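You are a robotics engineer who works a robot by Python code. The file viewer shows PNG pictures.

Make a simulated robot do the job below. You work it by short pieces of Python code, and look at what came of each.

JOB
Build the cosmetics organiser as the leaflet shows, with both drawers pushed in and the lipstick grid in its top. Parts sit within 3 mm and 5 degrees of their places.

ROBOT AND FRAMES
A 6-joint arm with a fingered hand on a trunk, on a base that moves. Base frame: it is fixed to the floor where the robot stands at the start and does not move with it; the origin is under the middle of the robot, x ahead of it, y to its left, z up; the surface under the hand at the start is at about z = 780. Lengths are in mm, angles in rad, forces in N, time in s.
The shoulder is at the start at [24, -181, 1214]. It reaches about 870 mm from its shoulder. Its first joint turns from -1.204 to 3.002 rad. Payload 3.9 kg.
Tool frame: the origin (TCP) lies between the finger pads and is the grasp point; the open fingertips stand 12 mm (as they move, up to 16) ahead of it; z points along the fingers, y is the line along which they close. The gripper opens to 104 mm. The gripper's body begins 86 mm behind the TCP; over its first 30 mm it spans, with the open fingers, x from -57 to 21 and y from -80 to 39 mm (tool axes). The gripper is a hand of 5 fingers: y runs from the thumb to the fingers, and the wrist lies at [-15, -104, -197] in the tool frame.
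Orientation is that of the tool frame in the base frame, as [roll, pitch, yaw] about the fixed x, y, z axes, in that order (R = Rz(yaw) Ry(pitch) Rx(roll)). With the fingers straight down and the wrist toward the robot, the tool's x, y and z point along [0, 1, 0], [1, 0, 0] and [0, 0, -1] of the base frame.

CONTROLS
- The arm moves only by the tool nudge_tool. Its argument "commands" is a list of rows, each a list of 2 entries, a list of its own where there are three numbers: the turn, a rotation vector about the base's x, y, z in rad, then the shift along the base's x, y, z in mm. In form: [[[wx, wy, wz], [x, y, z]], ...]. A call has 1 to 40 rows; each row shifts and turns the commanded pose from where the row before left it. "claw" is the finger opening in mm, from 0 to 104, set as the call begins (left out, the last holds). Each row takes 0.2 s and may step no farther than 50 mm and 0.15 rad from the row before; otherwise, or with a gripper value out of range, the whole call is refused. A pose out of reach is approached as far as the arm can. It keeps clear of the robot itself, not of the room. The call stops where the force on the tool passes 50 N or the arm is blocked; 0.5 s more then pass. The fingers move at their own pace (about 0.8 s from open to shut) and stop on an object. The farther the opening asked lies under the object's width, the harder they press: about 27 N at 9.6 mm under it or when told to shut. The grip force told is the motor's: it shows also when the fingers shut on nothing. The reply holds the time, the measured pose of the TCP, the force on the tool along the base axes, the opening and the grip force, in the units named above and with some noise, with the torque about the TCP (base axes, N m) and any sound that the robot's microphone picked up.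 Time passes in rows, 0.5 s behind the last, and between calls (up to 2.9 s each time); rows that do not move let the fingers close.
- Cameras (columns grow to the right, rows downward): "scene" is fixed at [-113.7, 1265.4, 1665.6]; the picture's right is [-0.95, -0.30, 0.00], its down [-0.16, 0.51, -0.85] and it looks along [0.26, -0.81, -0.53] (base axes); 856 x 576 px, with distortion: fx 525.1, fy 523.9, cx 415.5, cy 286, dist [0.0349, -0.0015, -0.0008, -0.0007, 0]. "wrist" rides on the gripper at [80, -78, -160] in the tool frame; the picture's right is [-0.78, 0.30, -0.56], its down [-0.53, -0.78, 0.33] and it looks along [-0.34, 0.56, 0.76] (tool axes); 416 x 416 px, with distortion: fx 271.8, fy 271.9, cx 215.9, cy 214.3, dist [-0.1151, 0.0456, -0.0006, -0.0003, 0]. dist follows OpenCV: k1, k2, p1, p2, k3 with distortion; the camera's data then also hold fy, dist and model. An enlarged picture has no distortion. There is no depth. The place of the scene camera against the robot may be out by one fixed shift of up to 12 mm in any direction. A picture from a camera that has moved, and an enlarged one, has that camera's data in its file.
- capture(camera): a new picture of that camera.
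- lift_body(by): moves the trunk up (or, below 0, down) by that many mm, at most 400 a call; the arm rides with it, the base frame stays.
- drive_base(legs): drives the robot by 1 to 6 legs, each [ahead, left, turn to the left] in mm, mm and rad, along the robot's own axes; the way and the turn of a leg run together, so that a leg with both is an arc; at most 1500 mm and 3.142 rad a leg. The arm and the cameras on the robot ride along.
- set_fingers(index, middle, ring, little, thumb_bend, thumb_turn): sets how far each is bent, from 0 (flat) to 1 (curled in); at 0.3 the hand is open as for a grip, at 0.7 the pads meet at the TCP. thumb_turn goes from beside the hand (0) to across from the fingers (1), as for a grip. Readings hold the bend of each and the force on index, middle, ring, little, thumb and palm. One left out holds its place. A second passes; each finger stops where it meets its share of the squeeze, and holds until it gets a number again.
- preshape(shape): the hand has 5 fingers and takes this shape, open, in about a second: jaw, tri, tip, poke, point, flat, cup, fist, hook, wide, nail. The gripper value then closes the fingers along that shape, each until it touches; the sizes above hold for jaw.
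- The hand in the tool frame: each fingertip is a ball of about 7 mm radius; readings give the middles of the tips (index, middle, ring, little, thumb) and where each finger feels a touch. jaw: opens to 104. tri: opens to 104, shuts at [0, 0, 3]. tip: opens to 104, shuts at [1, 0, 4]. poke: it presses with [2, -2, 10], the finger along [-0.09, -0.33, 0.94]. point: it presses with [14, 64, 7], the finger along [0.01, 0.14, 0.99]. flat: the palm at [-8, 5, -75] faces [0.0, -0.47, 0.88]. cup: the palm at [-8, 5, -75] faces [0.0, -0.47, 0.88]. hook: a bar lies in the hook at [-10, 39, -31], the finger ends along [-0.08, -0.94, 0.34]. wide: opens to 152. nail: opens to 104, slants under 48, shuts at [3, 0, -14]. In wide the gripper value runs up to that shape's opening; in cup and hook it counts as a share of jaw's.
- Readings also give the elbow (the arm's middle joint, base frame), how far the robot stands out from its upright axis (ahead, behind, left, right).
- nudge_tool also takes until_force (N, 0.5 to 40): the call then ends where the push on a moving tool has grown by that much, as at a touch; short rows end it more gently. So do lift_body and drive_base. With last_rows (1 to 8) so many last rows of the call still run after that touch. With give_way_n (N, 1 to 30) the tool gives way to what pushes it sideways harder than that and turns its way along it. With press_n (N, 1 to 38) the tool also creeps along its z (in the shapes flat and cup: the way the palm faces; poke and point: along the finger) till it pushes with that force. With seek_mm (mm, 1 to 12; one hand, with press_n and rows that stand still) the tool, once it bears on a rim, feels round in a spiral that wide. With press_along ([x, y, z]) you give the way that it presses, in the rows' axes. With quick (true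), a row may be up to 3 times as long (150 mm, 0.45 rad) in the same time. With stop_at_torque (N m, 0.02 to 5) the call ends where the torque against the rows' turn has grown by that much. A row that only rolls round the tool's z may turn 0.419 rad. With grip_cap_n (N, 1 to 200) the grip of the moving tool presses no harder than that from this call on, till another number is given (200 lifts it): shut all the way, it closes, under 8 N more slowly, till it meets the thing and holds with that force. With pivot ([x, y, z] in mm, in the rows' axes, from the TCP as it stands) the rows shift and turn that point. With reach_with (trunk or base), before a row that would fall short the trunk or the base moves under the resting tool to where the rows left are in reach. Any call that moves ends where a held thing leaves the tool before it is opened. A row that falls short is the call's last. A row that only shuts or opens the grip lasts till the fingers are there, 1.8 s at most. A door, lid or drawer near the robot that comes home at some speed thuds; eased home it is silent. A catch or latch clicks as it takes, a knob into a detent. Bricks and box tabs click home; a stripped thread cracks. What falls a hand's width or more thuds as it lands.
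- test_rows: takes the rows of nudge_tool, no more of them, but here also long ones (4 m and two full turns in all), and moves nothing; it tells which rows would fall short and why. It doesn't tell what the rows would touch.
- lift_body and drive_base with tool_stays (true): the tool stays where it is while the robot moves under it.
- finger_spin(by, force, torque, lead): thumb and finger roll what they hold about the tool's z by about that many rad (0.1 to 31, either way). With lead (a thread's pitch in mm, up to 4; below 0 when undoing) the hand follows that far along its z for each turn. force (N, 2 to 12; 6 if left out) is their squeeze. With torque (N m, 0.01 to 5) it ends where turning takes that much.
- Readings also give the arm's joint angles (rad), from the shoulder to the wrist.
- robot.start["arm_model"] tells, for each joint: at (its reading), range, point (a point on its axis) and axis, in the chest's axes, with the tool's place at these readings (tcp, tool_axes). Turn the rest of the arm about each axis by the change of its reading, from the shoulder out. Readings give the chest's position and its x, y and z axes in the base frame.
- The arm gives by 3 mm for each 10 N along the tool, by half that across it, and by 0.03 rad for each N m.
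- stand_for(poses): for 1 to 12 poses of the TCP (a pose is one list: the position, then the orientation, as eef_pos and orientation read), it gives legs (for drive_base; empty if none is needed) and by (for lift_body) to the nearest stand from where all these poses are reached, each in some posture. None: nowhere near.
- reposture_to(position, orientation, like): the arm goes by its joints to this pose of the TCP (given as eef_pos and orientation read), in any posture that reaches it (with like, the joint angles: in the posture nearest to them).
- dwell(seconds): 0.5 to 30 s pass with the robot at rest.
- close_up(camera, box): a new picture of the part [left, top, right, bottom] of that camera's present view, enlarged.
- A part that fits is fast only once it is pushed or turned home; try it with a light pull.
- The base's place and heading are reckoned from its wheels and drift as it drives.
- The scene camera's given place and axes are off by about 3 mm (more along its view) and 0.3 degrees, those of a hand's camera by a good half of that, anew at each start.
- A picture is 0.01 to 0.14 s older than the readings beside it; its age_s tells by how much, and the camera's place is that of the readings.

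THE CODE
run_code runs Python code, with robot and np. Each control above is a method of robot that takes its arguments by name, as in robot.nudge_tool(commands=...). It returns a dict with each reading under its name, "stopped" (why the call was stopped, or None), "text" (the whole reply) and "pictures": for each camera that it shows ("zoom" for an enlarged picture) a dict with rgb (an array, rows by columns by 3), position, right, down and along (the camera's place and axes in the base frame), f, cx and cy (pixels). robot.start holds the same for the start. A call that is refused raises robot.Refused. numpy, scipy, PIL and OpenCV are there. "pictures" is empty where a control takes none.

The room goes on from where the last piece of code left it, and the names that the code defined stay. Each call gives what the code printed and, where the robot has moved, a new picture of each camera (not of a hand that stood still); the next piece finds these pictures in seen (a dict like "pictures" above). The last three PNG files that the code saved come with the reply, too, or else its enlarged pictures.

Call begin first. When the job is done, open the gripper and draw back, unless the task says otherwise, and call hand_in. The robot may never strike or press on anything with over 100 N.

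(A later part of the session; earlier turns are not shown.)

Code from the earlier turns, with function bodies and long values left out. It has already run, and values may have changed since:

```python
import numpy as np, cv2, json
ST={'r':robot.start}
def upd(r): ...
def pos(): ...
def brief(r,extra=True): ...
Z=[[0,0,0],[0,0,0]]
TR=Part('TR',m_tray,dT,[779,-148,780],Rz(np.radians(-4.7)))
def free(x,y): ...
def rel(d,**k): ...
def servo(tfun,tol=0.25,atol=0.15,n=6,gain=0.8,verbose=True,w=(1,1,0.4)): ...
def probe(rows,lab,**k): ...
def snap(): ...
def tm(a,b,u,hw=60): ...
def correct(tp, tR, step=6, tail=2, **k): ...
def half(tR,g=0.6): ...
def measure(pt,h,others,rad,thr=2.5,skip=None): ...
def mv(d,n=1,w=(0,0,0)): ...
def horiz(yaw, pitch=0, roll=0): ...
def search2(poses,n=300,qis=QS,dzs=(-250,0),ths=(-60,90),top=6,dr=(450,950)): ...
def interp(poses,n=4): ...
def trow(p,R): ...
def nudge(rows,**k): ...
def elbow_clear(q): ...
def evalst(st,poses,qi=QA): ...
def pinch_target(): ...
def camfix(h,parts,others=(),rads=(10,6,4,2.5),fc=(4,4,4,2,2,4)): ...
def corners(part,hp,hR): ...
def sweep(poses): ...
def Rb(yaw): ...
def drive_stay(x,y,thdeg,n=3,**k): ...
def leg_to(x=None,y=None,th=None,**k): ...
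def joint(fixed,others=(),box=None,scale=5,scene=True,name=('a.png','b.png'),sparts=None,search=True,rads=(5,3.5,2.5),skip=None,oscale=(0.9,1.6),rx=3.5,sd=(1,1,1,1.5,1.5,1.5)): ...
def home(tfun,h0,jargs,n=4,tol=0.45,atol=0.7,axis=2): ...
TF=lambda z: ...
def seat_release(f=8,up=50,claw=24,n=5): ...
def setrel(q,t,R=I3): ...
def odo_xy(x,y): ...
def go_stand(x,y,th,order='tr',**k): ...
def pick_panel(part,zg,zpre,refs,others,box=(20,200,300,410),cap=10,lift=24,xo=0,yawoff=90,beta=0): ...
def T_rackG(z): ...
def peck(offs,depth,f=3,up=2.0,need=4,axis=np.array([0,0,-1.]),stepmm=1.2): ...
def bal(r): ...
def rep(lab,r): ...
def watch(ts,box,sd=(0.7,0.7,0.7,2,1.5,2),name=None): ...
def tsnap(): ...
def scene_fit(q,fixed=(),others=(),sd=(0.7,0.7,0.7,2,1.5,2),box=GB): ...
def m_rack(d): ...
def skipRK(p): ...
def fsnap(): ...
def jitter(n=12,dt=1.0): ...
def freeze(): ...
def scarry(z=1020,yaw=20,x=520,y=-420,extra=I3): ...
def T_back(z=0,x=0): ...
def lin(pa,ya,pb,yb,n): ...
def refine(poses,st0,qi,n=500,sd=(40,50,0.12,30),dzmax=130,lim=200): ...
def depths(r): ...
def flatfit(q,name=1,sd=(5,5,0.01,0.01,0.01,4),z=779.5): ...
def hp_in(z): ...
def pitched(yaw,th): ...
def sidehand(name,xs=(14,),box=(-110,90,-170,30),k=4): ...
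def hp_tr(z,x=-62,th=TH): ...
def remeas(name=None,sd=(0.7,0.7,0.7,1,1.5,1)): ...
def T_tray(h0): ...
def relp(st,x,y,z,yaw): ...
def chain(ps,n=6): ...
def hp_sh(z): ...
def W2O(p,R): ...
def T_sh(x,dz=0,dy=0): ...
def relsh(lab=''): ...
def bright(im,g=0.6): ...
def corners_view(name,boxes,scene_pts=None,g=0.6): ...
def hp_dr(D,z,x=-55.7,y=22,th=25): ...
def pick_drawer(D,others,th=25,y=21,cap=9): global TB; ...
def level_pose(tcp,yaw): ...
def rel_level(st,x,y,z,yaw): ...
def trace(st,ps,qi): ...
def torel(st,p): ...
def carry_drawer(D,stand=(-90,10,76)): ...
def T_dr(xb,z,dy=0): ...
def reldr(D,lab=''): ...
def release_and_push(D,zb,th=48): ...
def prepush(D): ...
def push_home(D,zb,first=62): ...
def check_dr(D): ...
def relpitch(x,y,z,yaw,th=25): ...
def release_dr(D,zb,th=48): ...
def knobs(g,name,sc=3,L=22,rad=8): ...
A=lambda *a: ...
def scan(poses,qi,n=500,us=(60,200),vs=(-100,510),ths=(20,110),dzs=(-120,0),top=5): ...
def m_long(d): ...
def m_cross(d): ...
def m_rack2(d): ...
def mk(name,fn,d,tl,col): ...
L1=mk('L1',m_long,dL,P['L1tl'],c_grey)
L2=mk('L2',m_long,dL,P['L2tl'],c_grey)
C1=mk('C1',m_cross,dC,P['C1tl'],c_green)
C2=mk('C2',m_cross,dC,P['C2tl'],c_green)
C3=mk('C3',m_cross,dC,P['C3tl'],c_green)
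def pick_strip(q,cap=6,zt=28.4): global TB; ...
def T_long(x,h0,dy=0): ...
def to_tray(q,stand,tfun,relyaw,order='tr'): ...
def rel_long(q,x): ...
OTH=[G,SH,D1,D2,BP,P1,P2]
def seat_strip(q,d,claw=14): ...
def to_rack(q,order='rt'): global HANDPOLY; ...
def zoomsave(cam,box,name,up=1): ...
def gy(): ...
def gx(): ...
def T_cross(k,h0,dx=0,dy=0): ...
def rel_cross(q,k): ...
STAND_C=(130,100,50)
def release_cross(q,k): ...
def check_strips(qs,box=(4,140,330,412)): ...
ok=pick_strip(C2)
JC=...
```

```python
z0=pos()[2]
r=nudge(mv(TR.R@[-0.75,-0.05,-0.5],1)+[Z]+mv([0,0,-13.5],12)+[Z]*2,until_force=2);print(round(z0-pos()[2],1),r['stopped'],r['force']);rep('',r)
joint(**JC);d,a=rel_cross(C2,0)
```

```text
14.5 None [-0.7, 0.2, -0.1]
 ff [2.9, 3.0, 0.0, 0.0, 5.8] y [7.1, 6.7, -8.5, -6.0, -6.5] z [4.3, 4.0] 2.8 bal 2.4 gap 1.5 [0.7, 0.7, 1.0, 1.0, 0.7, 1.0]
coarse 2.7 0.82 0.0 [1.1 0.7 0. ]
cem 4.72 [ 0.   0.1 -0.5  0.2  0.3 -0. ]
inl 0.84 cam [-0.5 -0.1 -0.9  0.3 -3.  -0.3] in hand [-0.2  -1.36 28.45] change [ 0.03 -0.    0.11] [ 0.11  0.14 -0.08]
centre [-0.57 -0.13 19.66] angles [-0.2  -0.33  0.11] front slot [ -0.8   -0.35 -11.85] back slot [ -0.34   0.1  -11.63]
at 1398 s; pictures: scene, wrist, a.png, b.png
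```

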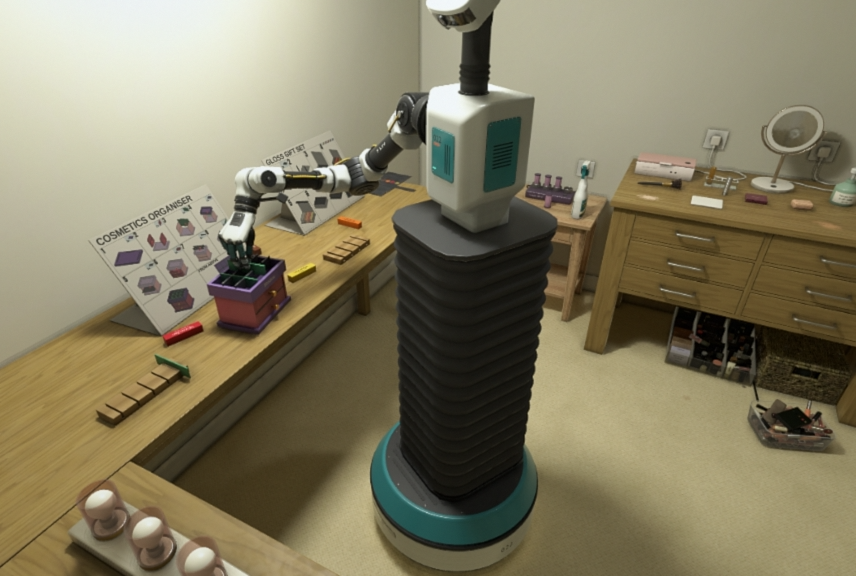

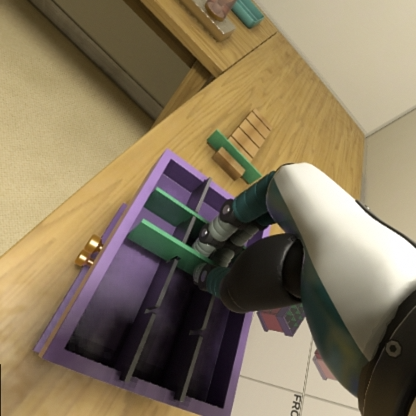

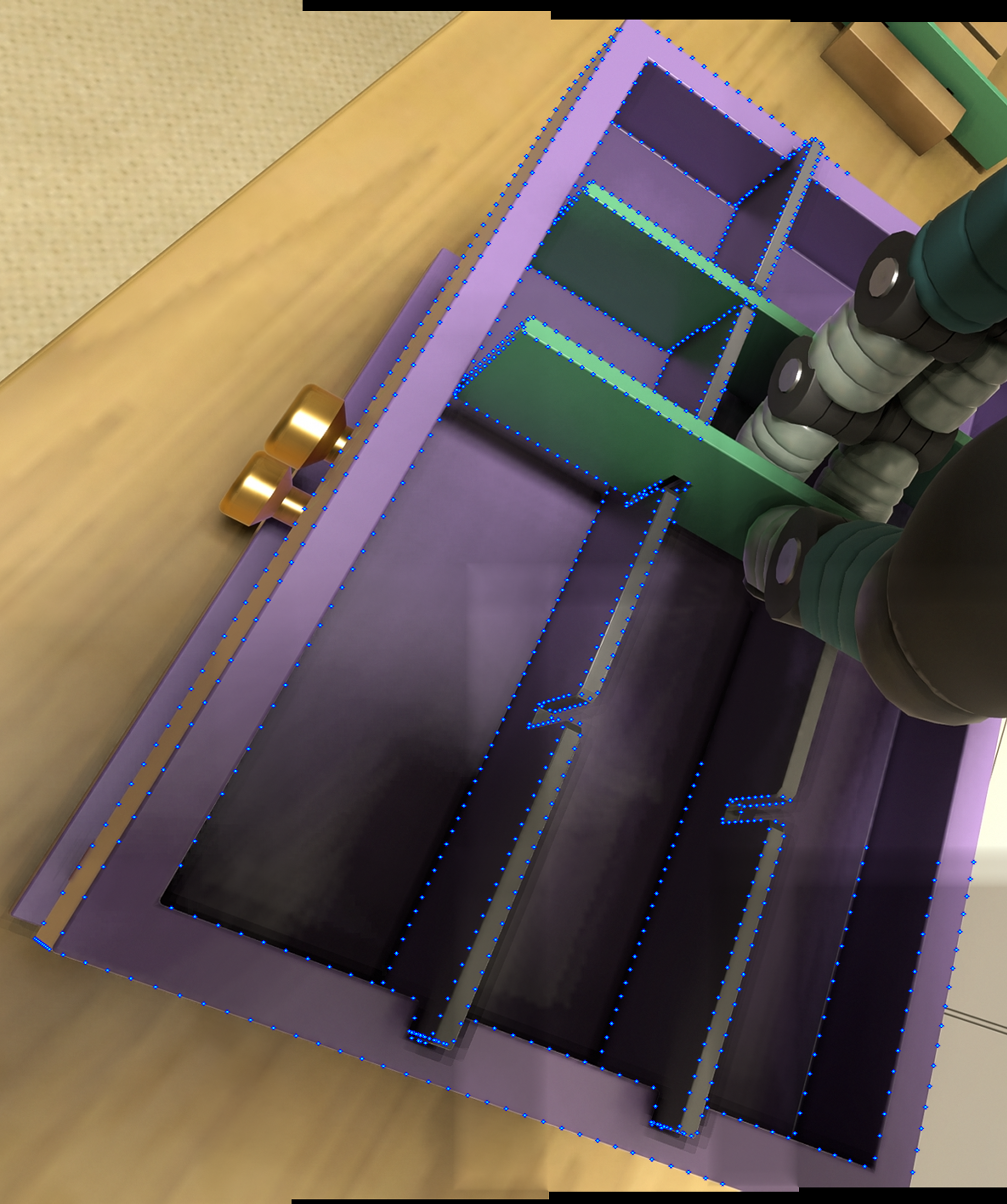

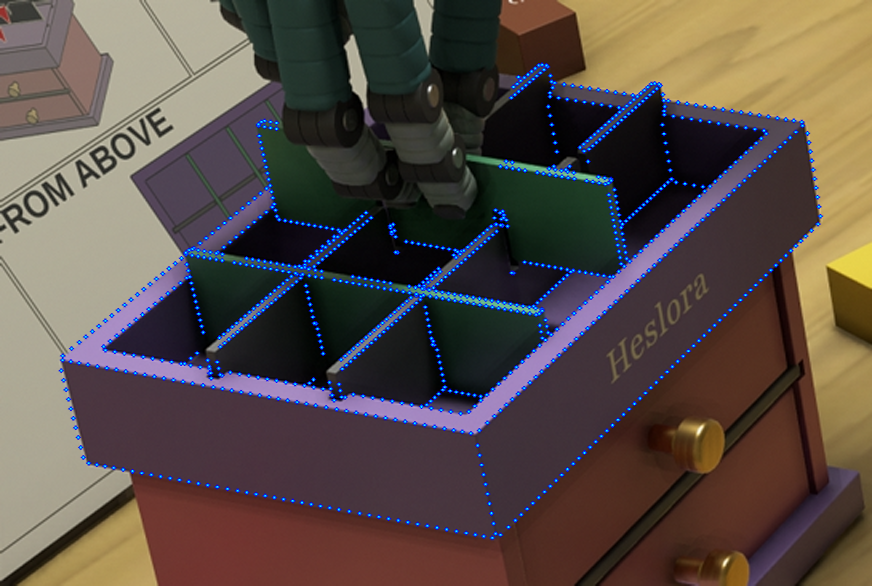

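```python
z0=pos()[2]
r=nudge(mv(TR.R@[0.5,0.05,-1],1)+mv([0,0,-13],11)+mv([0,0,-7],8)+[Z]*2,until_force=2);print(round(z0-pos()[2],1),r['stopped'],r['force']);rep('',r);print(r.get('touch'))
joint(**JC);d,a=rel_cross(C2,0)
```

```text
20.2 stopped in row 22: the force on the tool changed by as much as was asked; the commanded pose now lies on the row's line, as far along as the tool got [0.0, -0.4, 0.3]
 ff [3.0, 3.2, 0.0, 0.0, 6.2] y [7.4, 6.7, -8.5, -6.0, -6.5] z [3.8, 4.0] 2.8 bal 0.8 gap 1.5 [0.69, 0.7, 1.0, 1.0, 0.7, 1.0]
[[9.0, 1.4, 3.9], [-7.9, 1.4, 3.9], None, None, [0.1, -2.1, 2.1]]
coarse 2.96 0.76 0.0 [-1.  -0.7 -0. ]
cem 4.84 [ 0.   0.2 -0.3 -0.4 -0.2 -0.8]
inl 0.86 cam [ 0.4 -0.4  0.3  0.6  3.6  0.2] in hand [-0.64 -1.42 29.15] change [-0.44 -0.06  0.69] [ 1.13 -0.64  0.57]
centre [-0.36 -0.18 -0.75] angles [-1.28 -0.89 -0.51] front slot [ -0.58  -0.2  -32.46] back slot [ -0.13  -0.16 -31.85]
at 1403 s; pictures: scene, wrist, a.png, b.png
```

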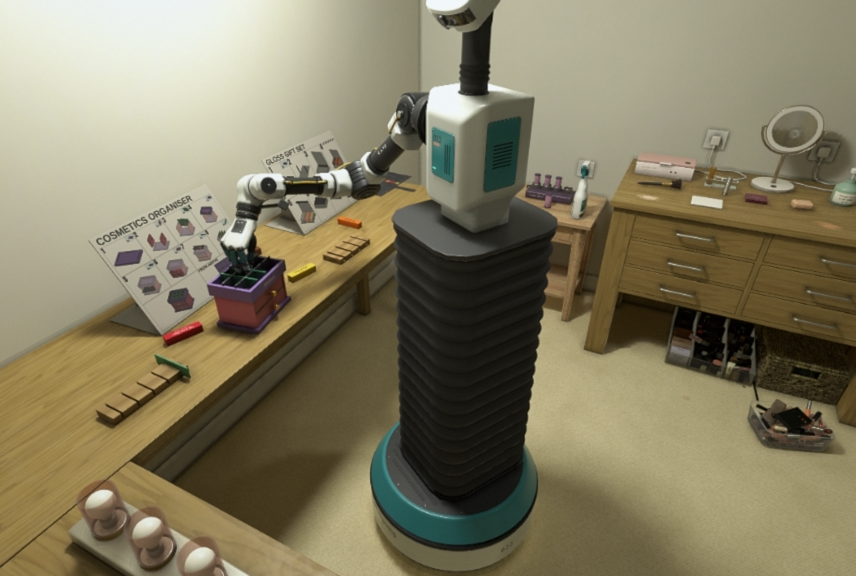

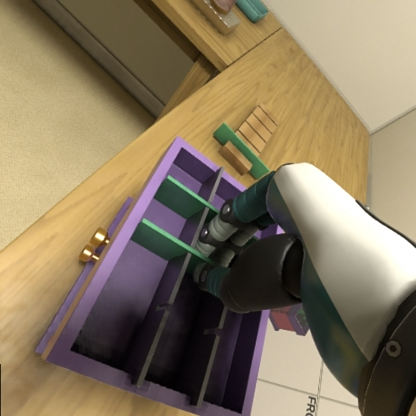

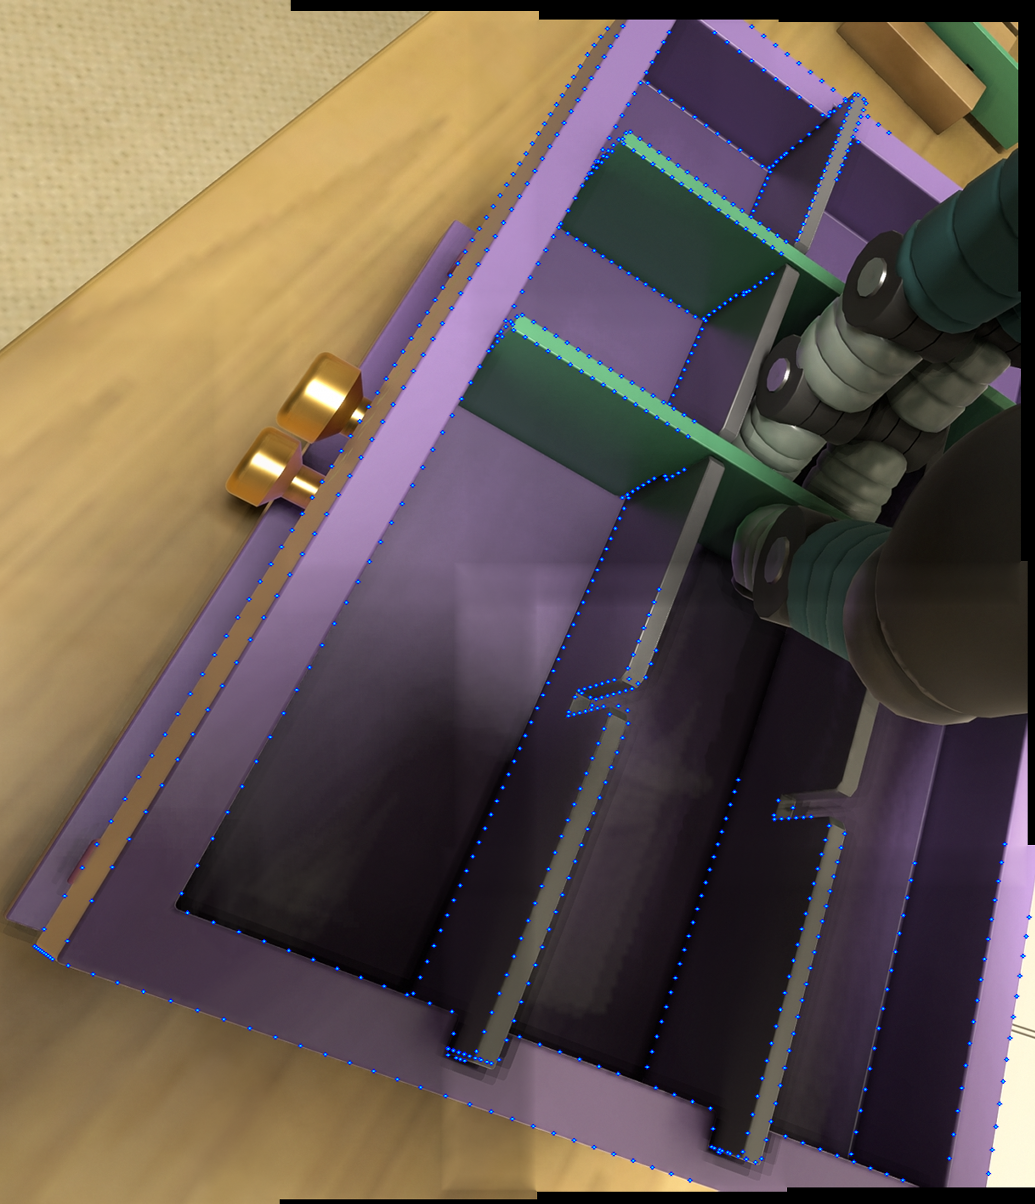

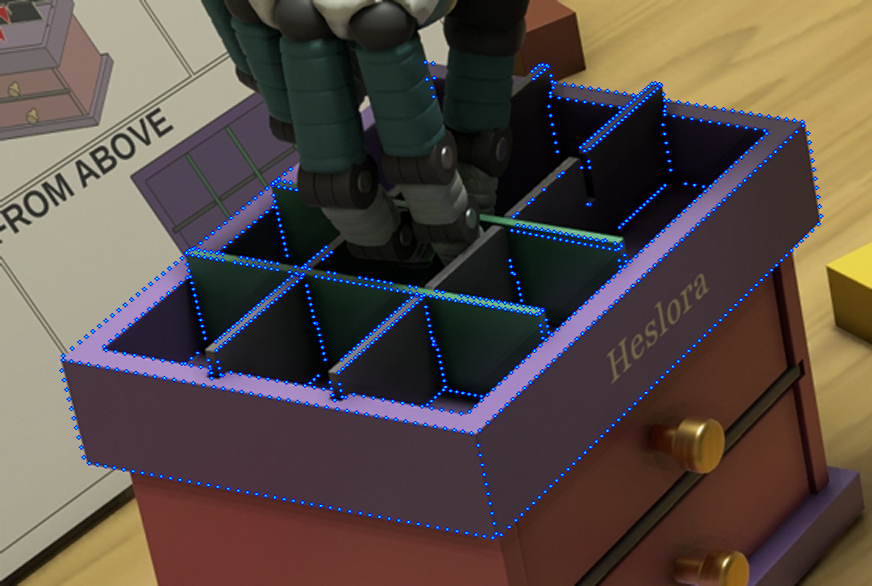

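```python
release_cross(C2,0)
check_strips([L1,L2,C1,C2],box=(4,130,290,412))
```

```text
open ff [0.0, 0.0, 0.0, 0.1, 0.0] y [12.5, 12.6, -7.3, -9.2, -12.1] z [4.4, 3.8] 2.9 bal -3.7 gap 7.4 [0.66, 0.66, 0.95, 0.96, 0.67, 1.0]
[[9.3, 12.5, 4.4], [-7.8, 12.6, 3.8], [-24.9, -7.3, -56.2], [-37.2, -9.2, -62.5], [-0.2, -12.1, 2.9]] [-0.2, 0.6, 0.0]
None
coarse 3.38 1.3 -0.09999999999999998 [0. 0. 0.]
fit n 332 med 0.33 inl 0.88
   cam 0 [-0.49  0.73 -0.72 -1.79 -0.98 -1.03]
reloc: moved [ 0.2 -0.3 -0.9] TR [711.5 131.7 885.2] [ 0.1   0.06 -5.08]
inl 0.9398535564853556
L1 [-19.7   -0.72  10.83] [ -0.03  -0.02 -89.92]
L2 [19.37 -0.83 10.9 ] [  0.27  -0.05 -89.97]
C1 [-0.24 40.15 10.94] [-0.15 -0.08  0.04]
C2 [-0.8  -0.98 10.96] [-0.2  -0.06  0.3 ]
at 1408 s; pictures: scene, wrist, a.png, b.png
```

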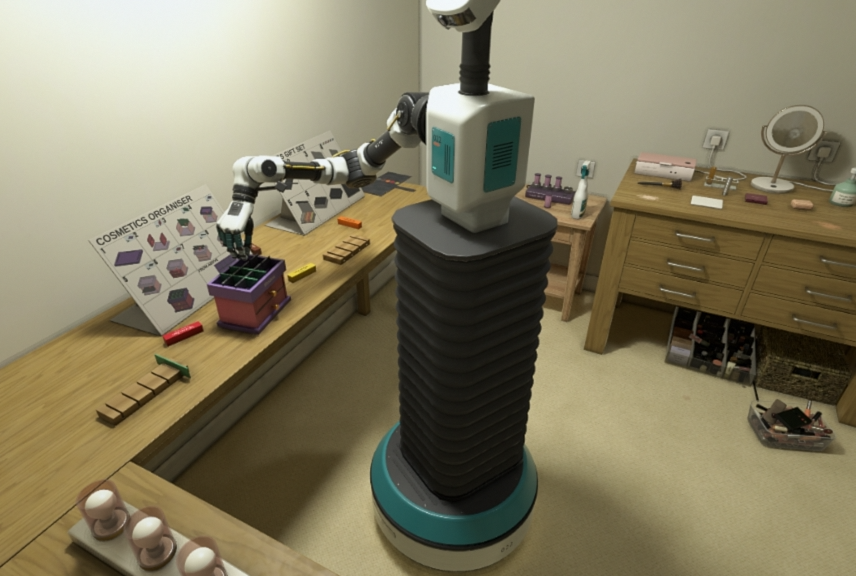

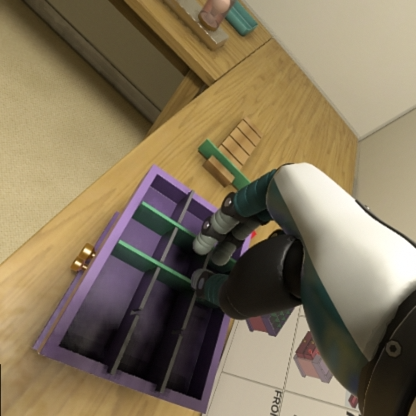

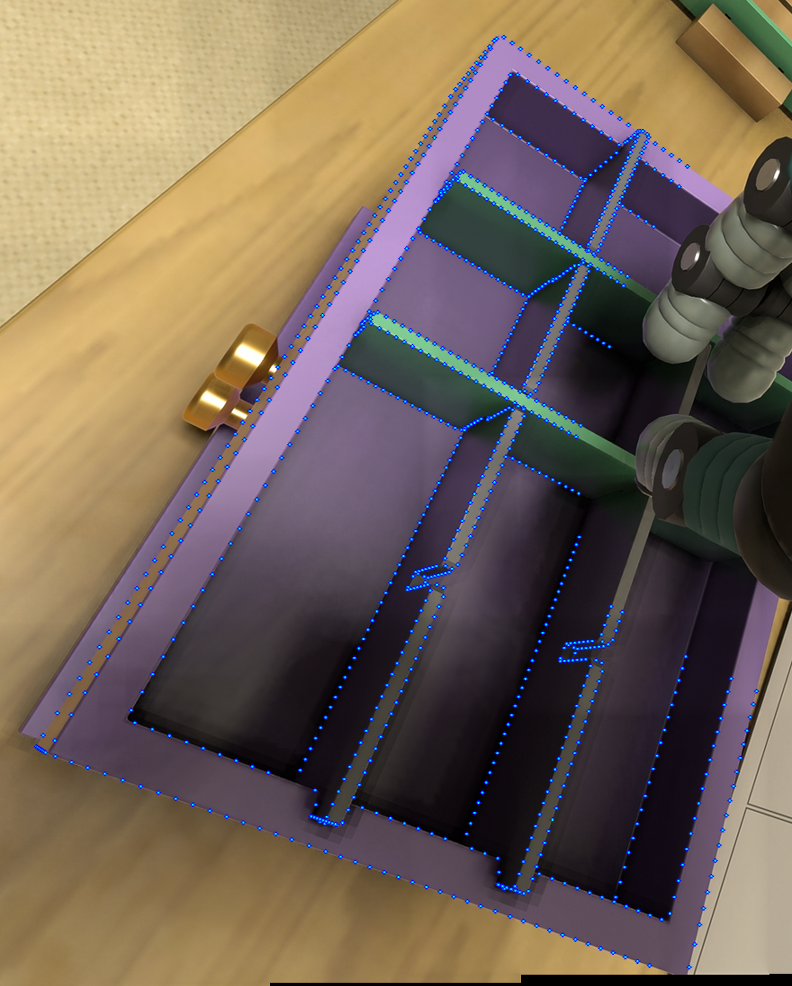

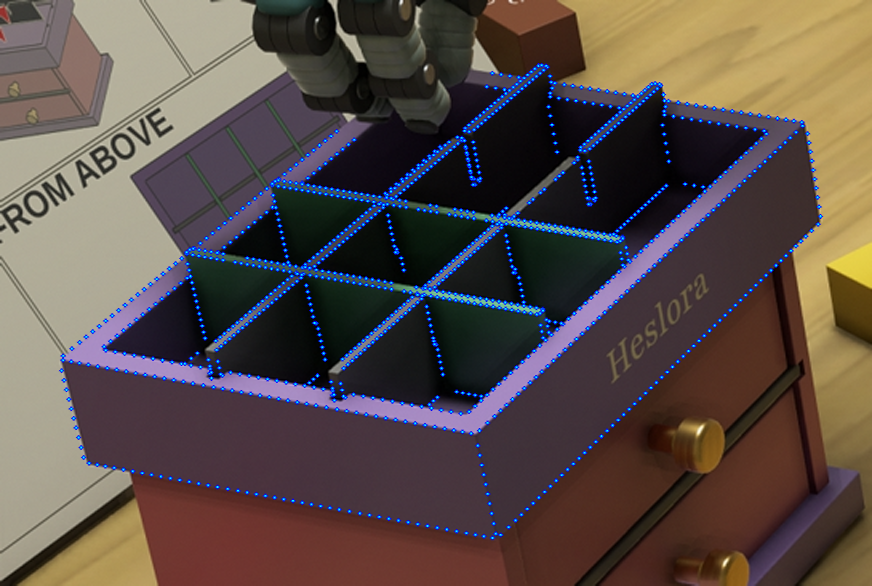

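```python
rel(np.array([0,0,30.]),step=11)
to_rack(C3)
r=ST['r'];brief(r);print(r['elbow'])
```

```text
t 1415.0 pos [ 831.3  468.8 1006.2] ori [179.7   0.  162. ] F [0.1, -0.3, -0.1] M [0.0, 0.0, -0.03] gap 7.8 gf 0.1 stop None
   q [0.192, 0.85, 0.0, 1.848, 0.984, -1.295, -0.119] base [220.4, 339.3, 0.911] ff [0.0, 0.0, 0.0, 0.0, 0.0, 0.0] chest [205.8, 311.7, 1326.2]
coarse 2.75 0.86 -0.5 [ 0. -7.  0.]
fit n 620 med 0.29 inl 0.86
   cam 0 [ -1.23   0.82   0.06  -1.27  -0.79 -10.56]
reloc: moved [-0.2 -6.5 -1.3] C3 [786.9 407.8 786.3] [  0.04  -0.05 -16.15]
t 1418.9 pos [802.3 392.1 912.4] ori [-179.8    0.2  163.9] F [0.2, -0.6, -0.4] M [0.01, 0.0, -0.04] gap 7.8 gf 0.0 stop None
   q [-0.283, 1.091, 0.0, 1.887, 1.107, -0.803, -0.133] base [220.3, 339.2, 0.911] ff [0.0, 0.0, 0.0, 0.1, 0.0, 0.0] chest [204.0, 312.2, 1325.0]
[592.2, 46.8, 1172.9]
at 1419 s; pictures: scene, wrist, a.png
```

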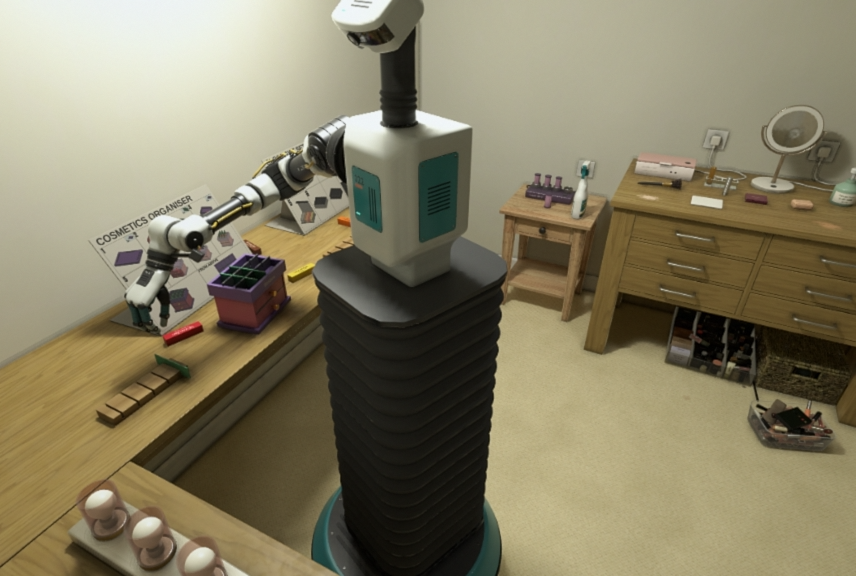

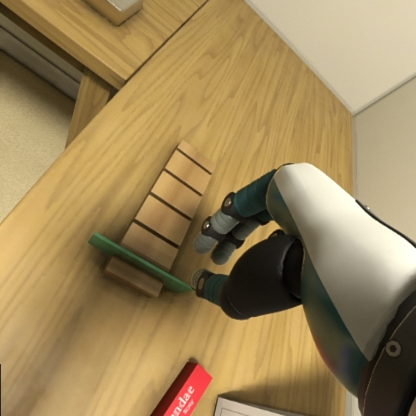

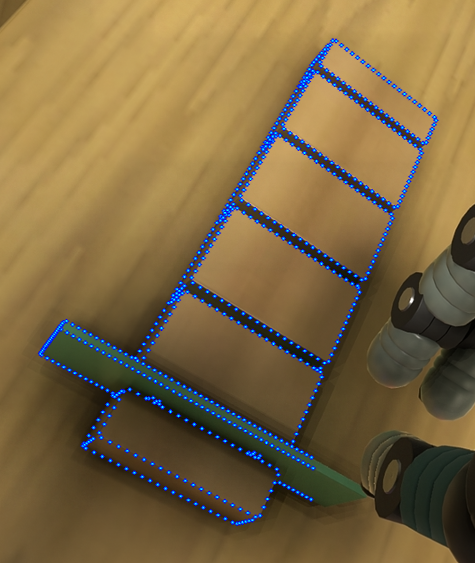

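```python
ok=pick_strip(C3);print(ok,ST['r']['elbow'])
```

```text
coarse 2.75 1.44 0.0 [-0.   0.8  0. ]
fit n 411 med 0.32 inl 0.85
   cam 0 [ 0.77  1.14 -1.06 -2.39  0.89  0.56]
reloc: moved [-0.5 -0.7  1.3] C3 [786.3 408.  787.6] [  0.19  -0.06 -16.18]
coarse 2.39 1.49 0.0 [-0.9 -2.1 -0. ]
fit n 385 med 0.27 inl 0.85
   cam 0 [-1.1  -1.98  1.87  1.75 -1.03  0.86]
reloc: moved [ 0.9  1.5 -2.1] C3 [786.4 407.4 785.5] [  0.07  -0.03 -16.23]
t 1425.8 pos [785.4 406.4 816.1] ori [-179.9    0.1  163.9] F [-0.3, 0.2, -0.9] M [-0.02, -0.05, -0.02] gap 13.2 gf 0.1 stop None
in ff [0.0, 0.0, 0.0, 0.0, 0.0] y [15.6, 15.3, -7.8, -9.2, -15.4] z [4.3, 4.1] 3.4 bal 0.0 gap 13.2 [0.64, 0.64, 0.95, 0.96, 0.65, 1.0]
shut ff [3.5, 3.1, 0.1, 0.0, 6.1] y [6.7, 6.7, -5.5, -6.8, -7.1] z [3.4, 3.8] 3.4 bal 6.2 gap 0.1 [0.69, 0.7, 1.0, 1.0, 0.7, 1.0]
frozen ff [3.3, 3.2, 0.1, 0.1, 6.2] y [6.7, 6.7, -8.2, -5.7, -7.1] z [3.4, 3.8] 3.4 bal -0.1 gap 1.5 [0.69, 0.7, 1.0, 1.0, 0.7, 1.0]
[[8.4, 1.9, 4.1], [-7.6, 2.9, 3.8], None, None, [-0.6, -0.2, 3.1]] [0.9, 1.3, 0.2]
lift ff [3.0, 3.1, 0.1, 0.0, 6.2] y [6.7, 6.7, -8.2, -5.7, -7.1] z [3.4, 3.8] 3.4 bal 1.5 gap 1.4 [0.69, 0.7, 1.0, 1.0, 0.7, 1.0]
None [-0.05, 0.04, -0.04]
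cem 3.6 [ 0.1 -1.4  2.1 -1.6  4.   2.8]
inl 0.96 in hand [ 0.48 -1.83 27.11] change [ 0.81 -3.6  -2.52] [ 2.77  1.52 -0.75]
True [551.5, 74.1, 1098.1]
at 1432 s; pictures: scene, wrist, c.png, a.png, b.png
```

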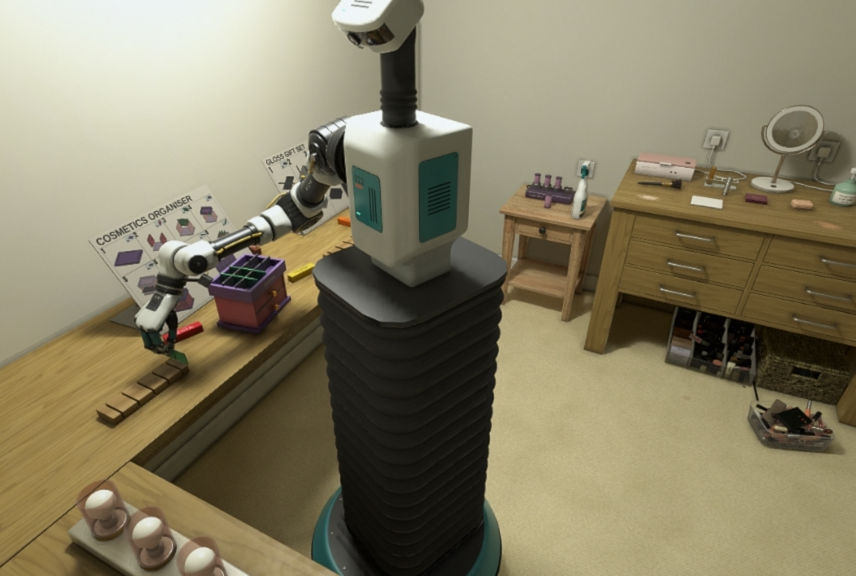

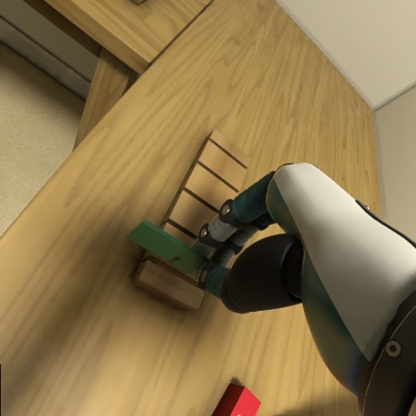

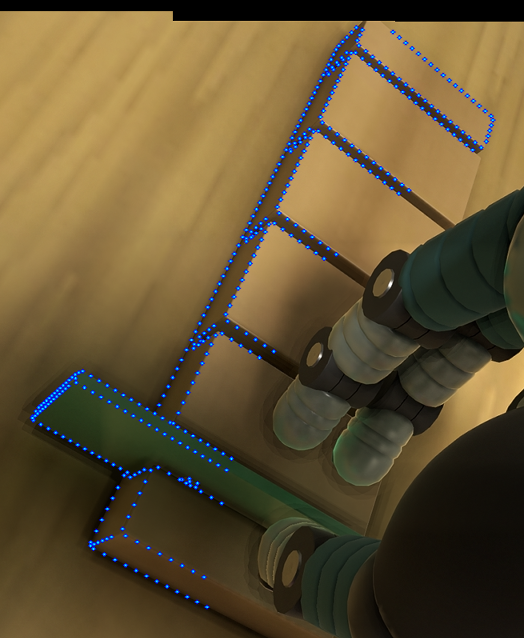

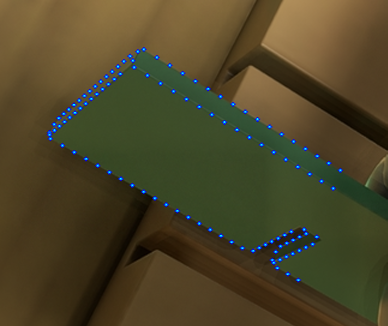

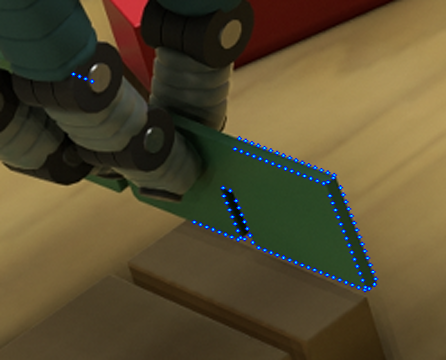

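```python
print(free(130,70))
to_tray(C3,(130,70,50),lambda h0:T_cross(-1,h0),28)
rep('over',ST['r']);rel_cross(C3,-1)
```

```text
True
carry ff [3.1, 3.3, 0.0, 0.0, 6.2] y [6.7, 6.7, -8.2, -5.7, -7.1] z [3.4, 3.8] 3.4 bal 3.4 gap 1.4 [0.69, 0.7, 1.0, 1.0, 0.7, 1.0]
t 1444.3 pos [ 745.5  100.8 1005.3] ori [179.9  -0.3 162.6] F [-0.4, -1.0, -0.1] M [0.03, 0.0, 0.02] gap 1.4 gf 6.1 stop None
   q [0.237, 0.846, 0.0, 1.796, 1.087, -1.33, -0.286] base [122.4, 48.2, 0.785] ff [3.1, 3.2, 0.1, 0.1, 6.2, 0.0] chest [106.6, 20.0, 1325.8]
coarse 2.92 0.92 0.0 [-1.  3.  0.]
fit n 1138 med 0.25 inl 0.87
   cam 0 [ 0.27  0.64 -0.32 -4.16 -0.39  3.06]
reloc: moved [-1.   3.2  2.1] TR [709.8 127.9 885.2] [ 0.24  0.04 -5.23]
over ff [3.0, 3.0, 0.0, 0.0, 6.1] y [6.7, 6.7, -8.2, -5.7, -7.1] z [3.4, 3.8] 3.4 bal 4.8 gap 1.4 [0.69, 0.7, 1.0, 1.0, 0.7, 1.0]
centre [ 0.5  -2.09 62.72] angles [-0.08  0.2   0.31] front slot [ 0.63 -2.25 31.39] back slot [ 0.36 -1.94 31.25]
at 1447 s; pictures: scene, wrist, c.png
```

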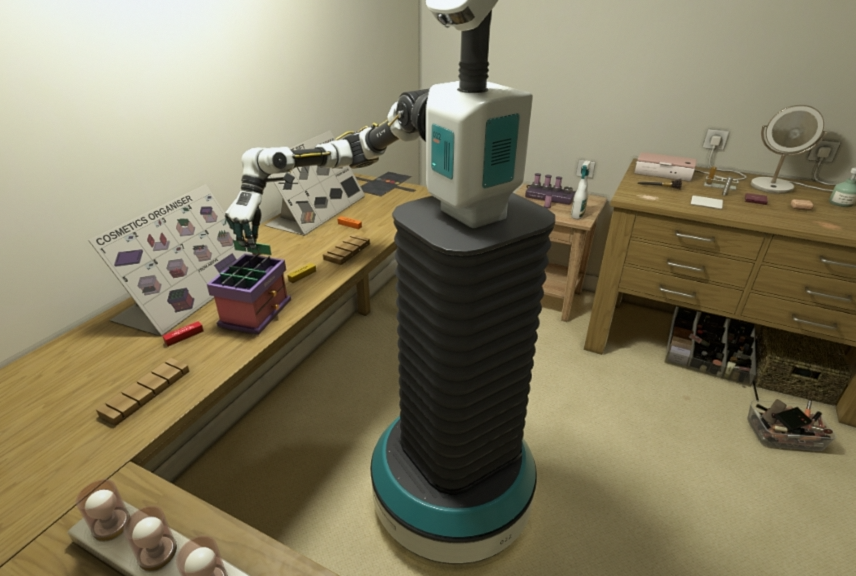

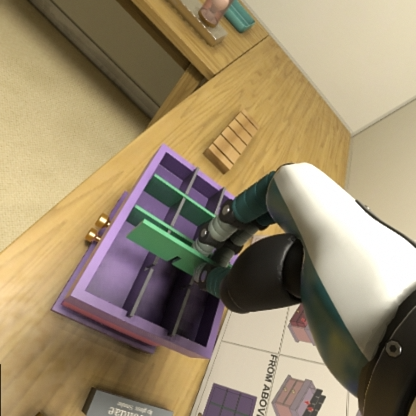

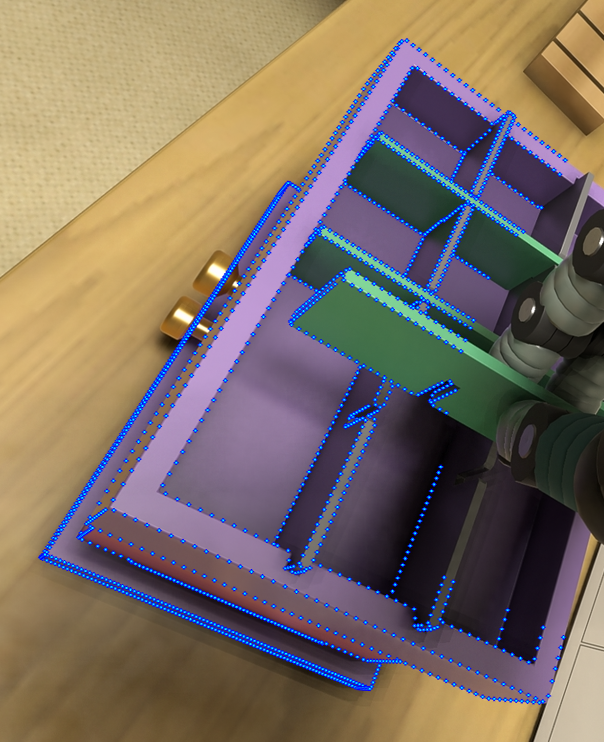

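```python
JC=dict(fixed=[TR,L1,L2,C1,C2],others=OTH,box=(40,120,270,390),scale=5,sd=(0.5,0.5,0.5,1.5,1.5,1.5),oscale=(0.85,1.6),sparts=[C3,TR])
correct(*T_cross(-1,40),until_force=3);upd(robot.dwell(seconds=0.5))
joint(**JC);d,a=rel_cross(C3,-1)
correct(*T_cross(-1,34),until_force=3);upd(robot.dwell(seconds=0.5))
joint(**JC);d,a=rel_cross(C3,-1)
```

```text
coarse 3.18 0.87 0.0 [-1.   1.1  0. ]
cem 4.98 [ 0.6  0.9 -1.1  0.3 -0.3  0.6]
inl 0.92 cam [ 0.2  0.2 -1.   0.6  0.1 -0.4] in hand [ 0.09 -1.54 28.57] change [-0.39  0.29  1.46] [ 0.97  0.21 -0.2 ]
centre [ 0.56  0.15 37.64] angles [-0.71  0.    0.02] front slot [0.7  0.09 6.25] back slot [0.43 0.21 6.24]
coarse 3.19 0.89 0.0 [ 0.  -0.7  0. ]
cem 5.8 [-0.3 -0.5  0.9  0.4 -0.3 -0.1]
inl 0.92 cam [-0.4 -0.5  0.5  1.3 -1.   0.2] in hand [ 0.09 -1.57 28.55] change [-0.01 -0.02 -0.02] [ 0.01 -0.01  0.01]
centre [-0.19  0.5  33.93] angles [-0.21  0.2   0.03] front slot [-0.06  0.43  2.6 ] back slot [-0.32  0.56  2.47]
at 1451 s; pictures: scene, wrist, a.png, b.png
```

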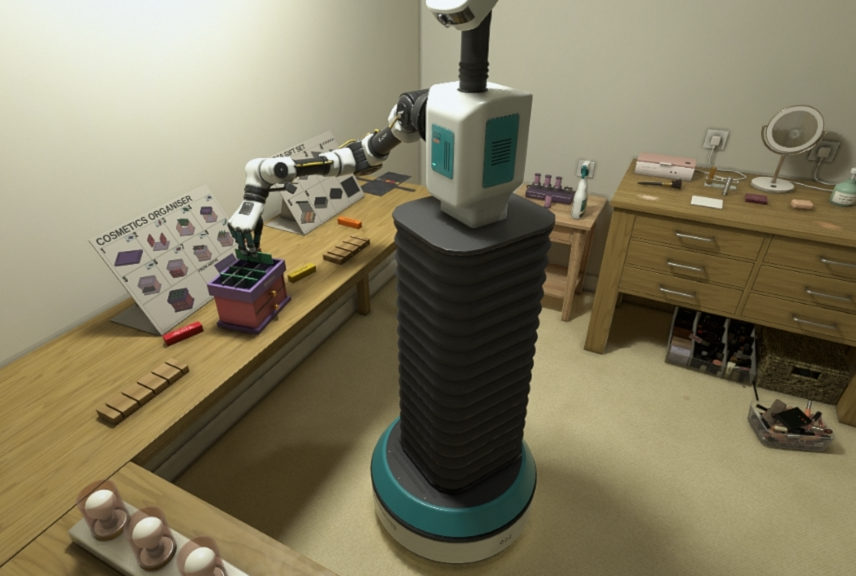

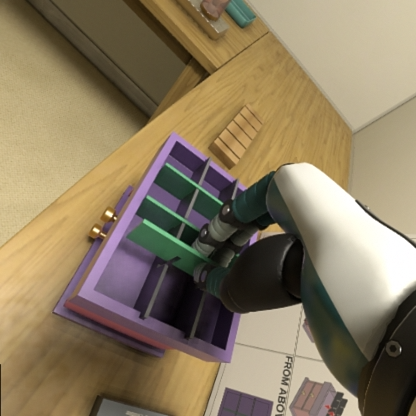

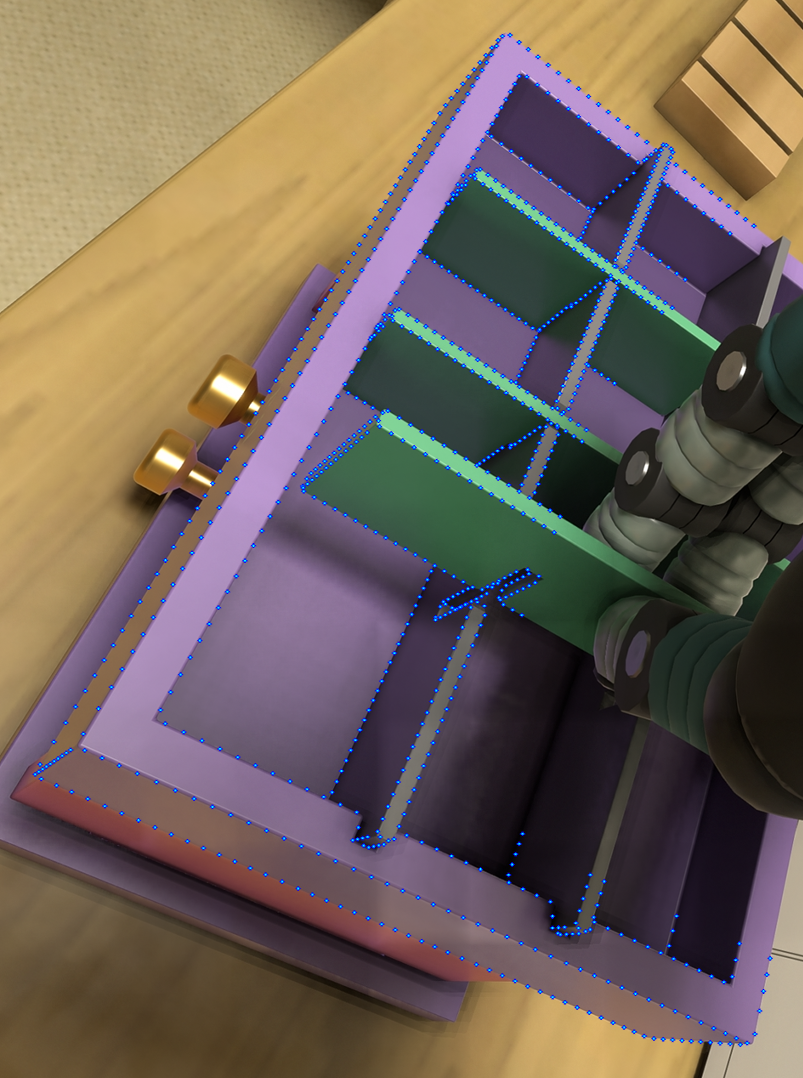

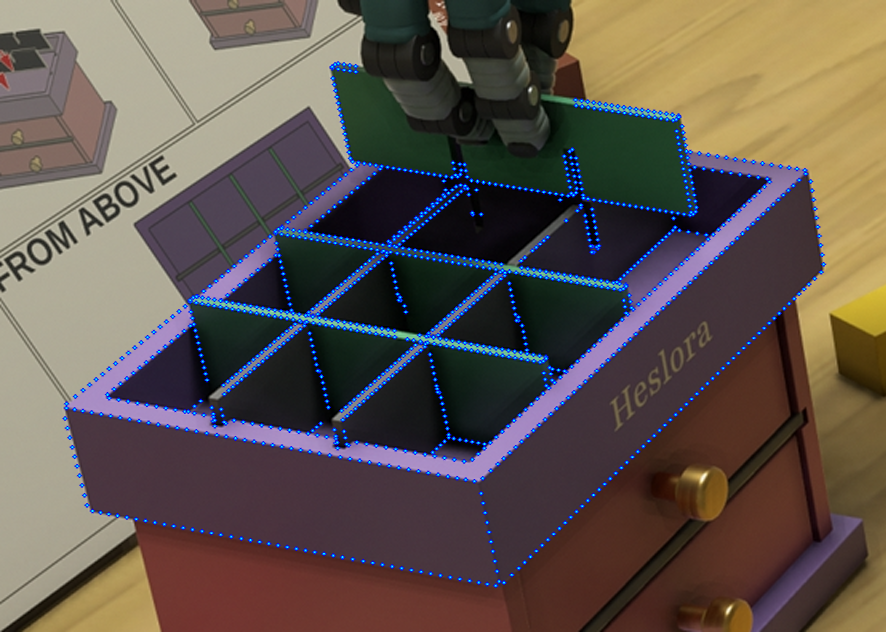

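```python
z0=pos()[2]
r=nudge(mv(TR.R@[0.2,-0.45,-0.5],1)+[Z]+mv([0,0,-13.5],12)+[Z]*2,until_force=2);print(round(z0-pos()[2],1),r['stopped'],r['force']);rep('',r)
joint(**JC);d,a=rel_cross(C3,-1)
```

```text
14.3 None [0.4, 0.5, 0.5]
 ff [3.1, 3.1, 0.1, 0.0, 6.2] y [6.7, 6.7, -8.2, -5.7, -7.1] z [3.4, 3.8] 3.4 bal 1.8 gap 1.4 [0.69, 0.7, 1.0, 1.0, 0.7, 1.0]
coarse 3.35 0.86 0.0 [-0.3 -1.  -0. ]
cem 5.16 [-0.2 -0.4  0.2  0.5  0.1 -0.1]
inl 0.95 cam [-0.1 -0.1 -0.   0.6 -0.5  0.1] in hand [ 0.24 -1.61 28.51] change [ 0.15 -0.05 -0.04] [ 0.04  0.21 -0.13]
centre [ 0.26  0.41 20.45] angles [-0.23  0.34  0.14] front slot [  0.39   0.31 -10.84] back slot [  0.13   0.51 -11.07]
at 1454 s; pictures: scene, wrist, a.png, b.png
```

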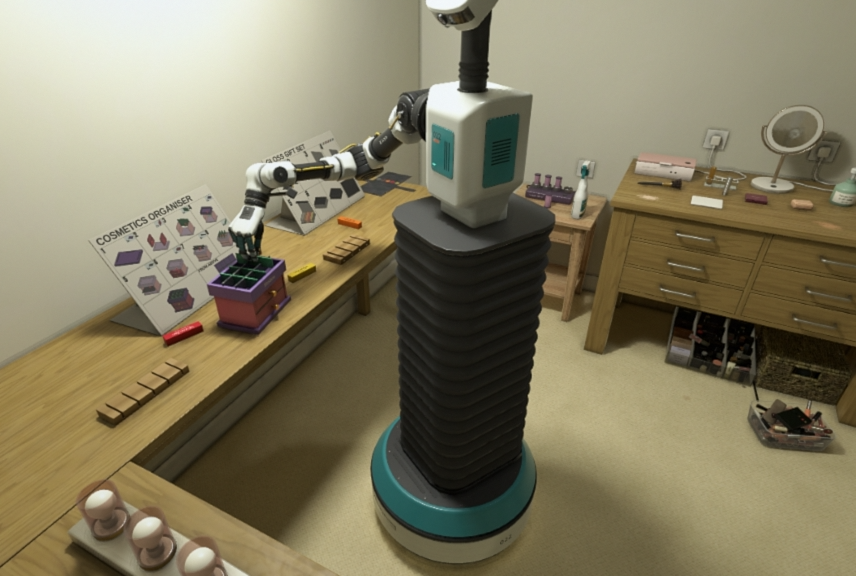

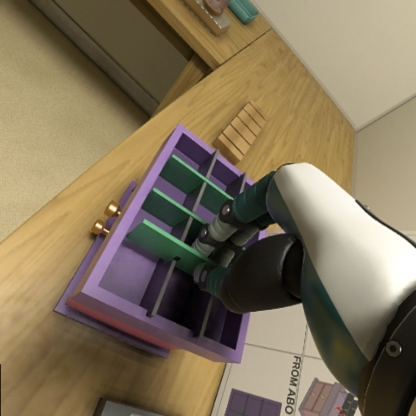

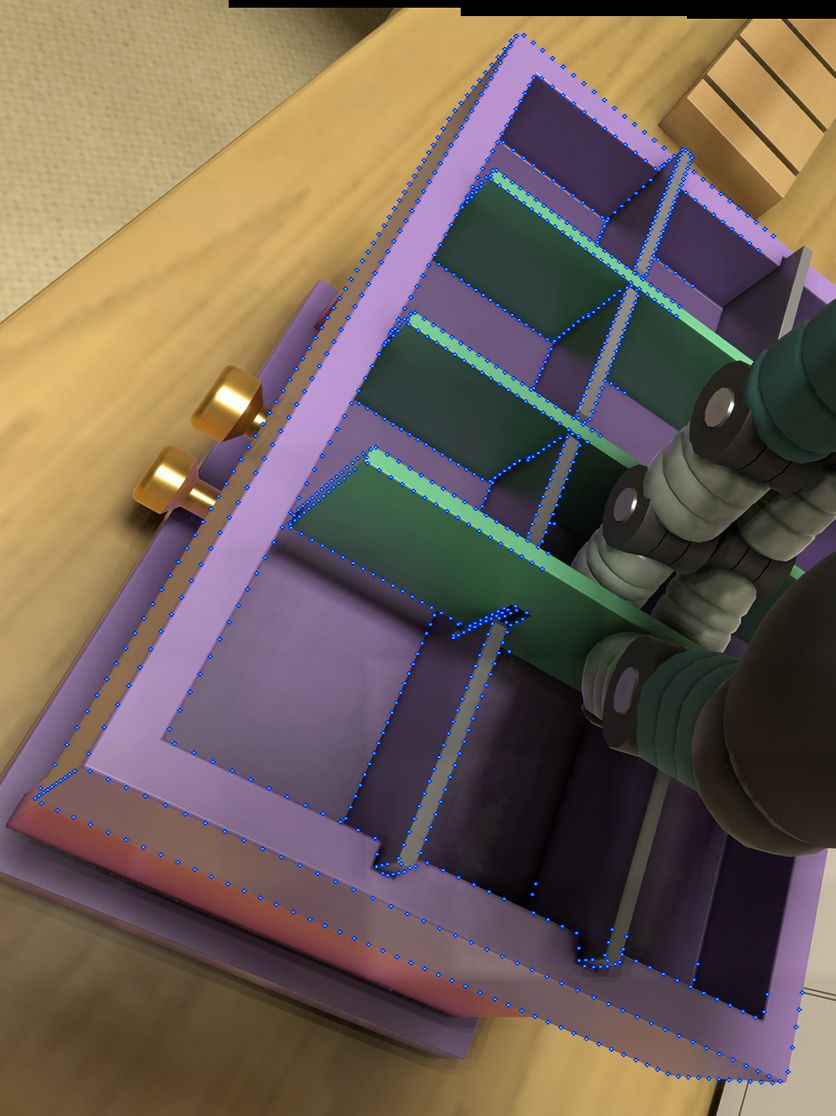

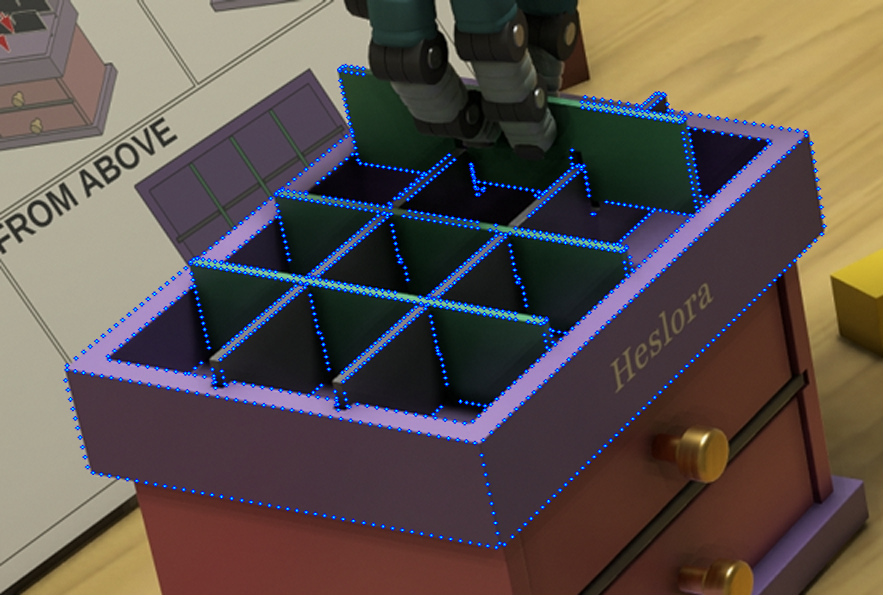

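```python
z0=pos()[2]
r=nudge(mv(TR.R@[-0.2,-0.3,-1],1)+mv([0,0,-14],11)+mv([0,0,-6.5],8)+[Z]*2,until_force=2);print(round(z0-pos()[2],1),r['stopped'],r['force']);rep('',r);print(r.get('touch'))
joint(**JC);d,a=rel_cross(C3,-1)
```

```text
17.3 stopped in row 16: the force on the tool changed by as much as was asked; the commanded pose now lies on the row's line, as far along as the tool got [0.4, 2.1, 0.5]
 ff [3.7, 3.8, 0.0, 0.0, 5.1] y [7.6, 6.7, -8.2, -5.7, -7.1] z [3.9, 3.8] 3.4 bal 3.3 gap 1.6 [0.69, 0.7, 1.0, 1.0, 0.7, 1.0]
[[9.3, 1.3, 3.7], [-8.8, 2.7, 3.9], None, None, [0.5, -1.0, 3.4]]
coarse 3.07 0.87 0.0 [-0.3  0.   0. ]
cem 4.99 [-0.3  0.2 -0.6  0.5  1.2 -0.3]
inl 0.90 cam [-0.2 -0.1 -0.2  0.3 -1.2 -1.3] in hand [ 0.56 -1.34 28.51] change [0.32 0.27 0.01] [0.15 0.38 0.08]
centre [-0.07 -0.55  3.91] angles [-0.37  0.73  0.03] front slot [  0.06  -0.61 -27.24] back slot [ -0.21  -0.49 -27.73]
at 1458 s; pictures: scene, wrist, a.png, b.png
```

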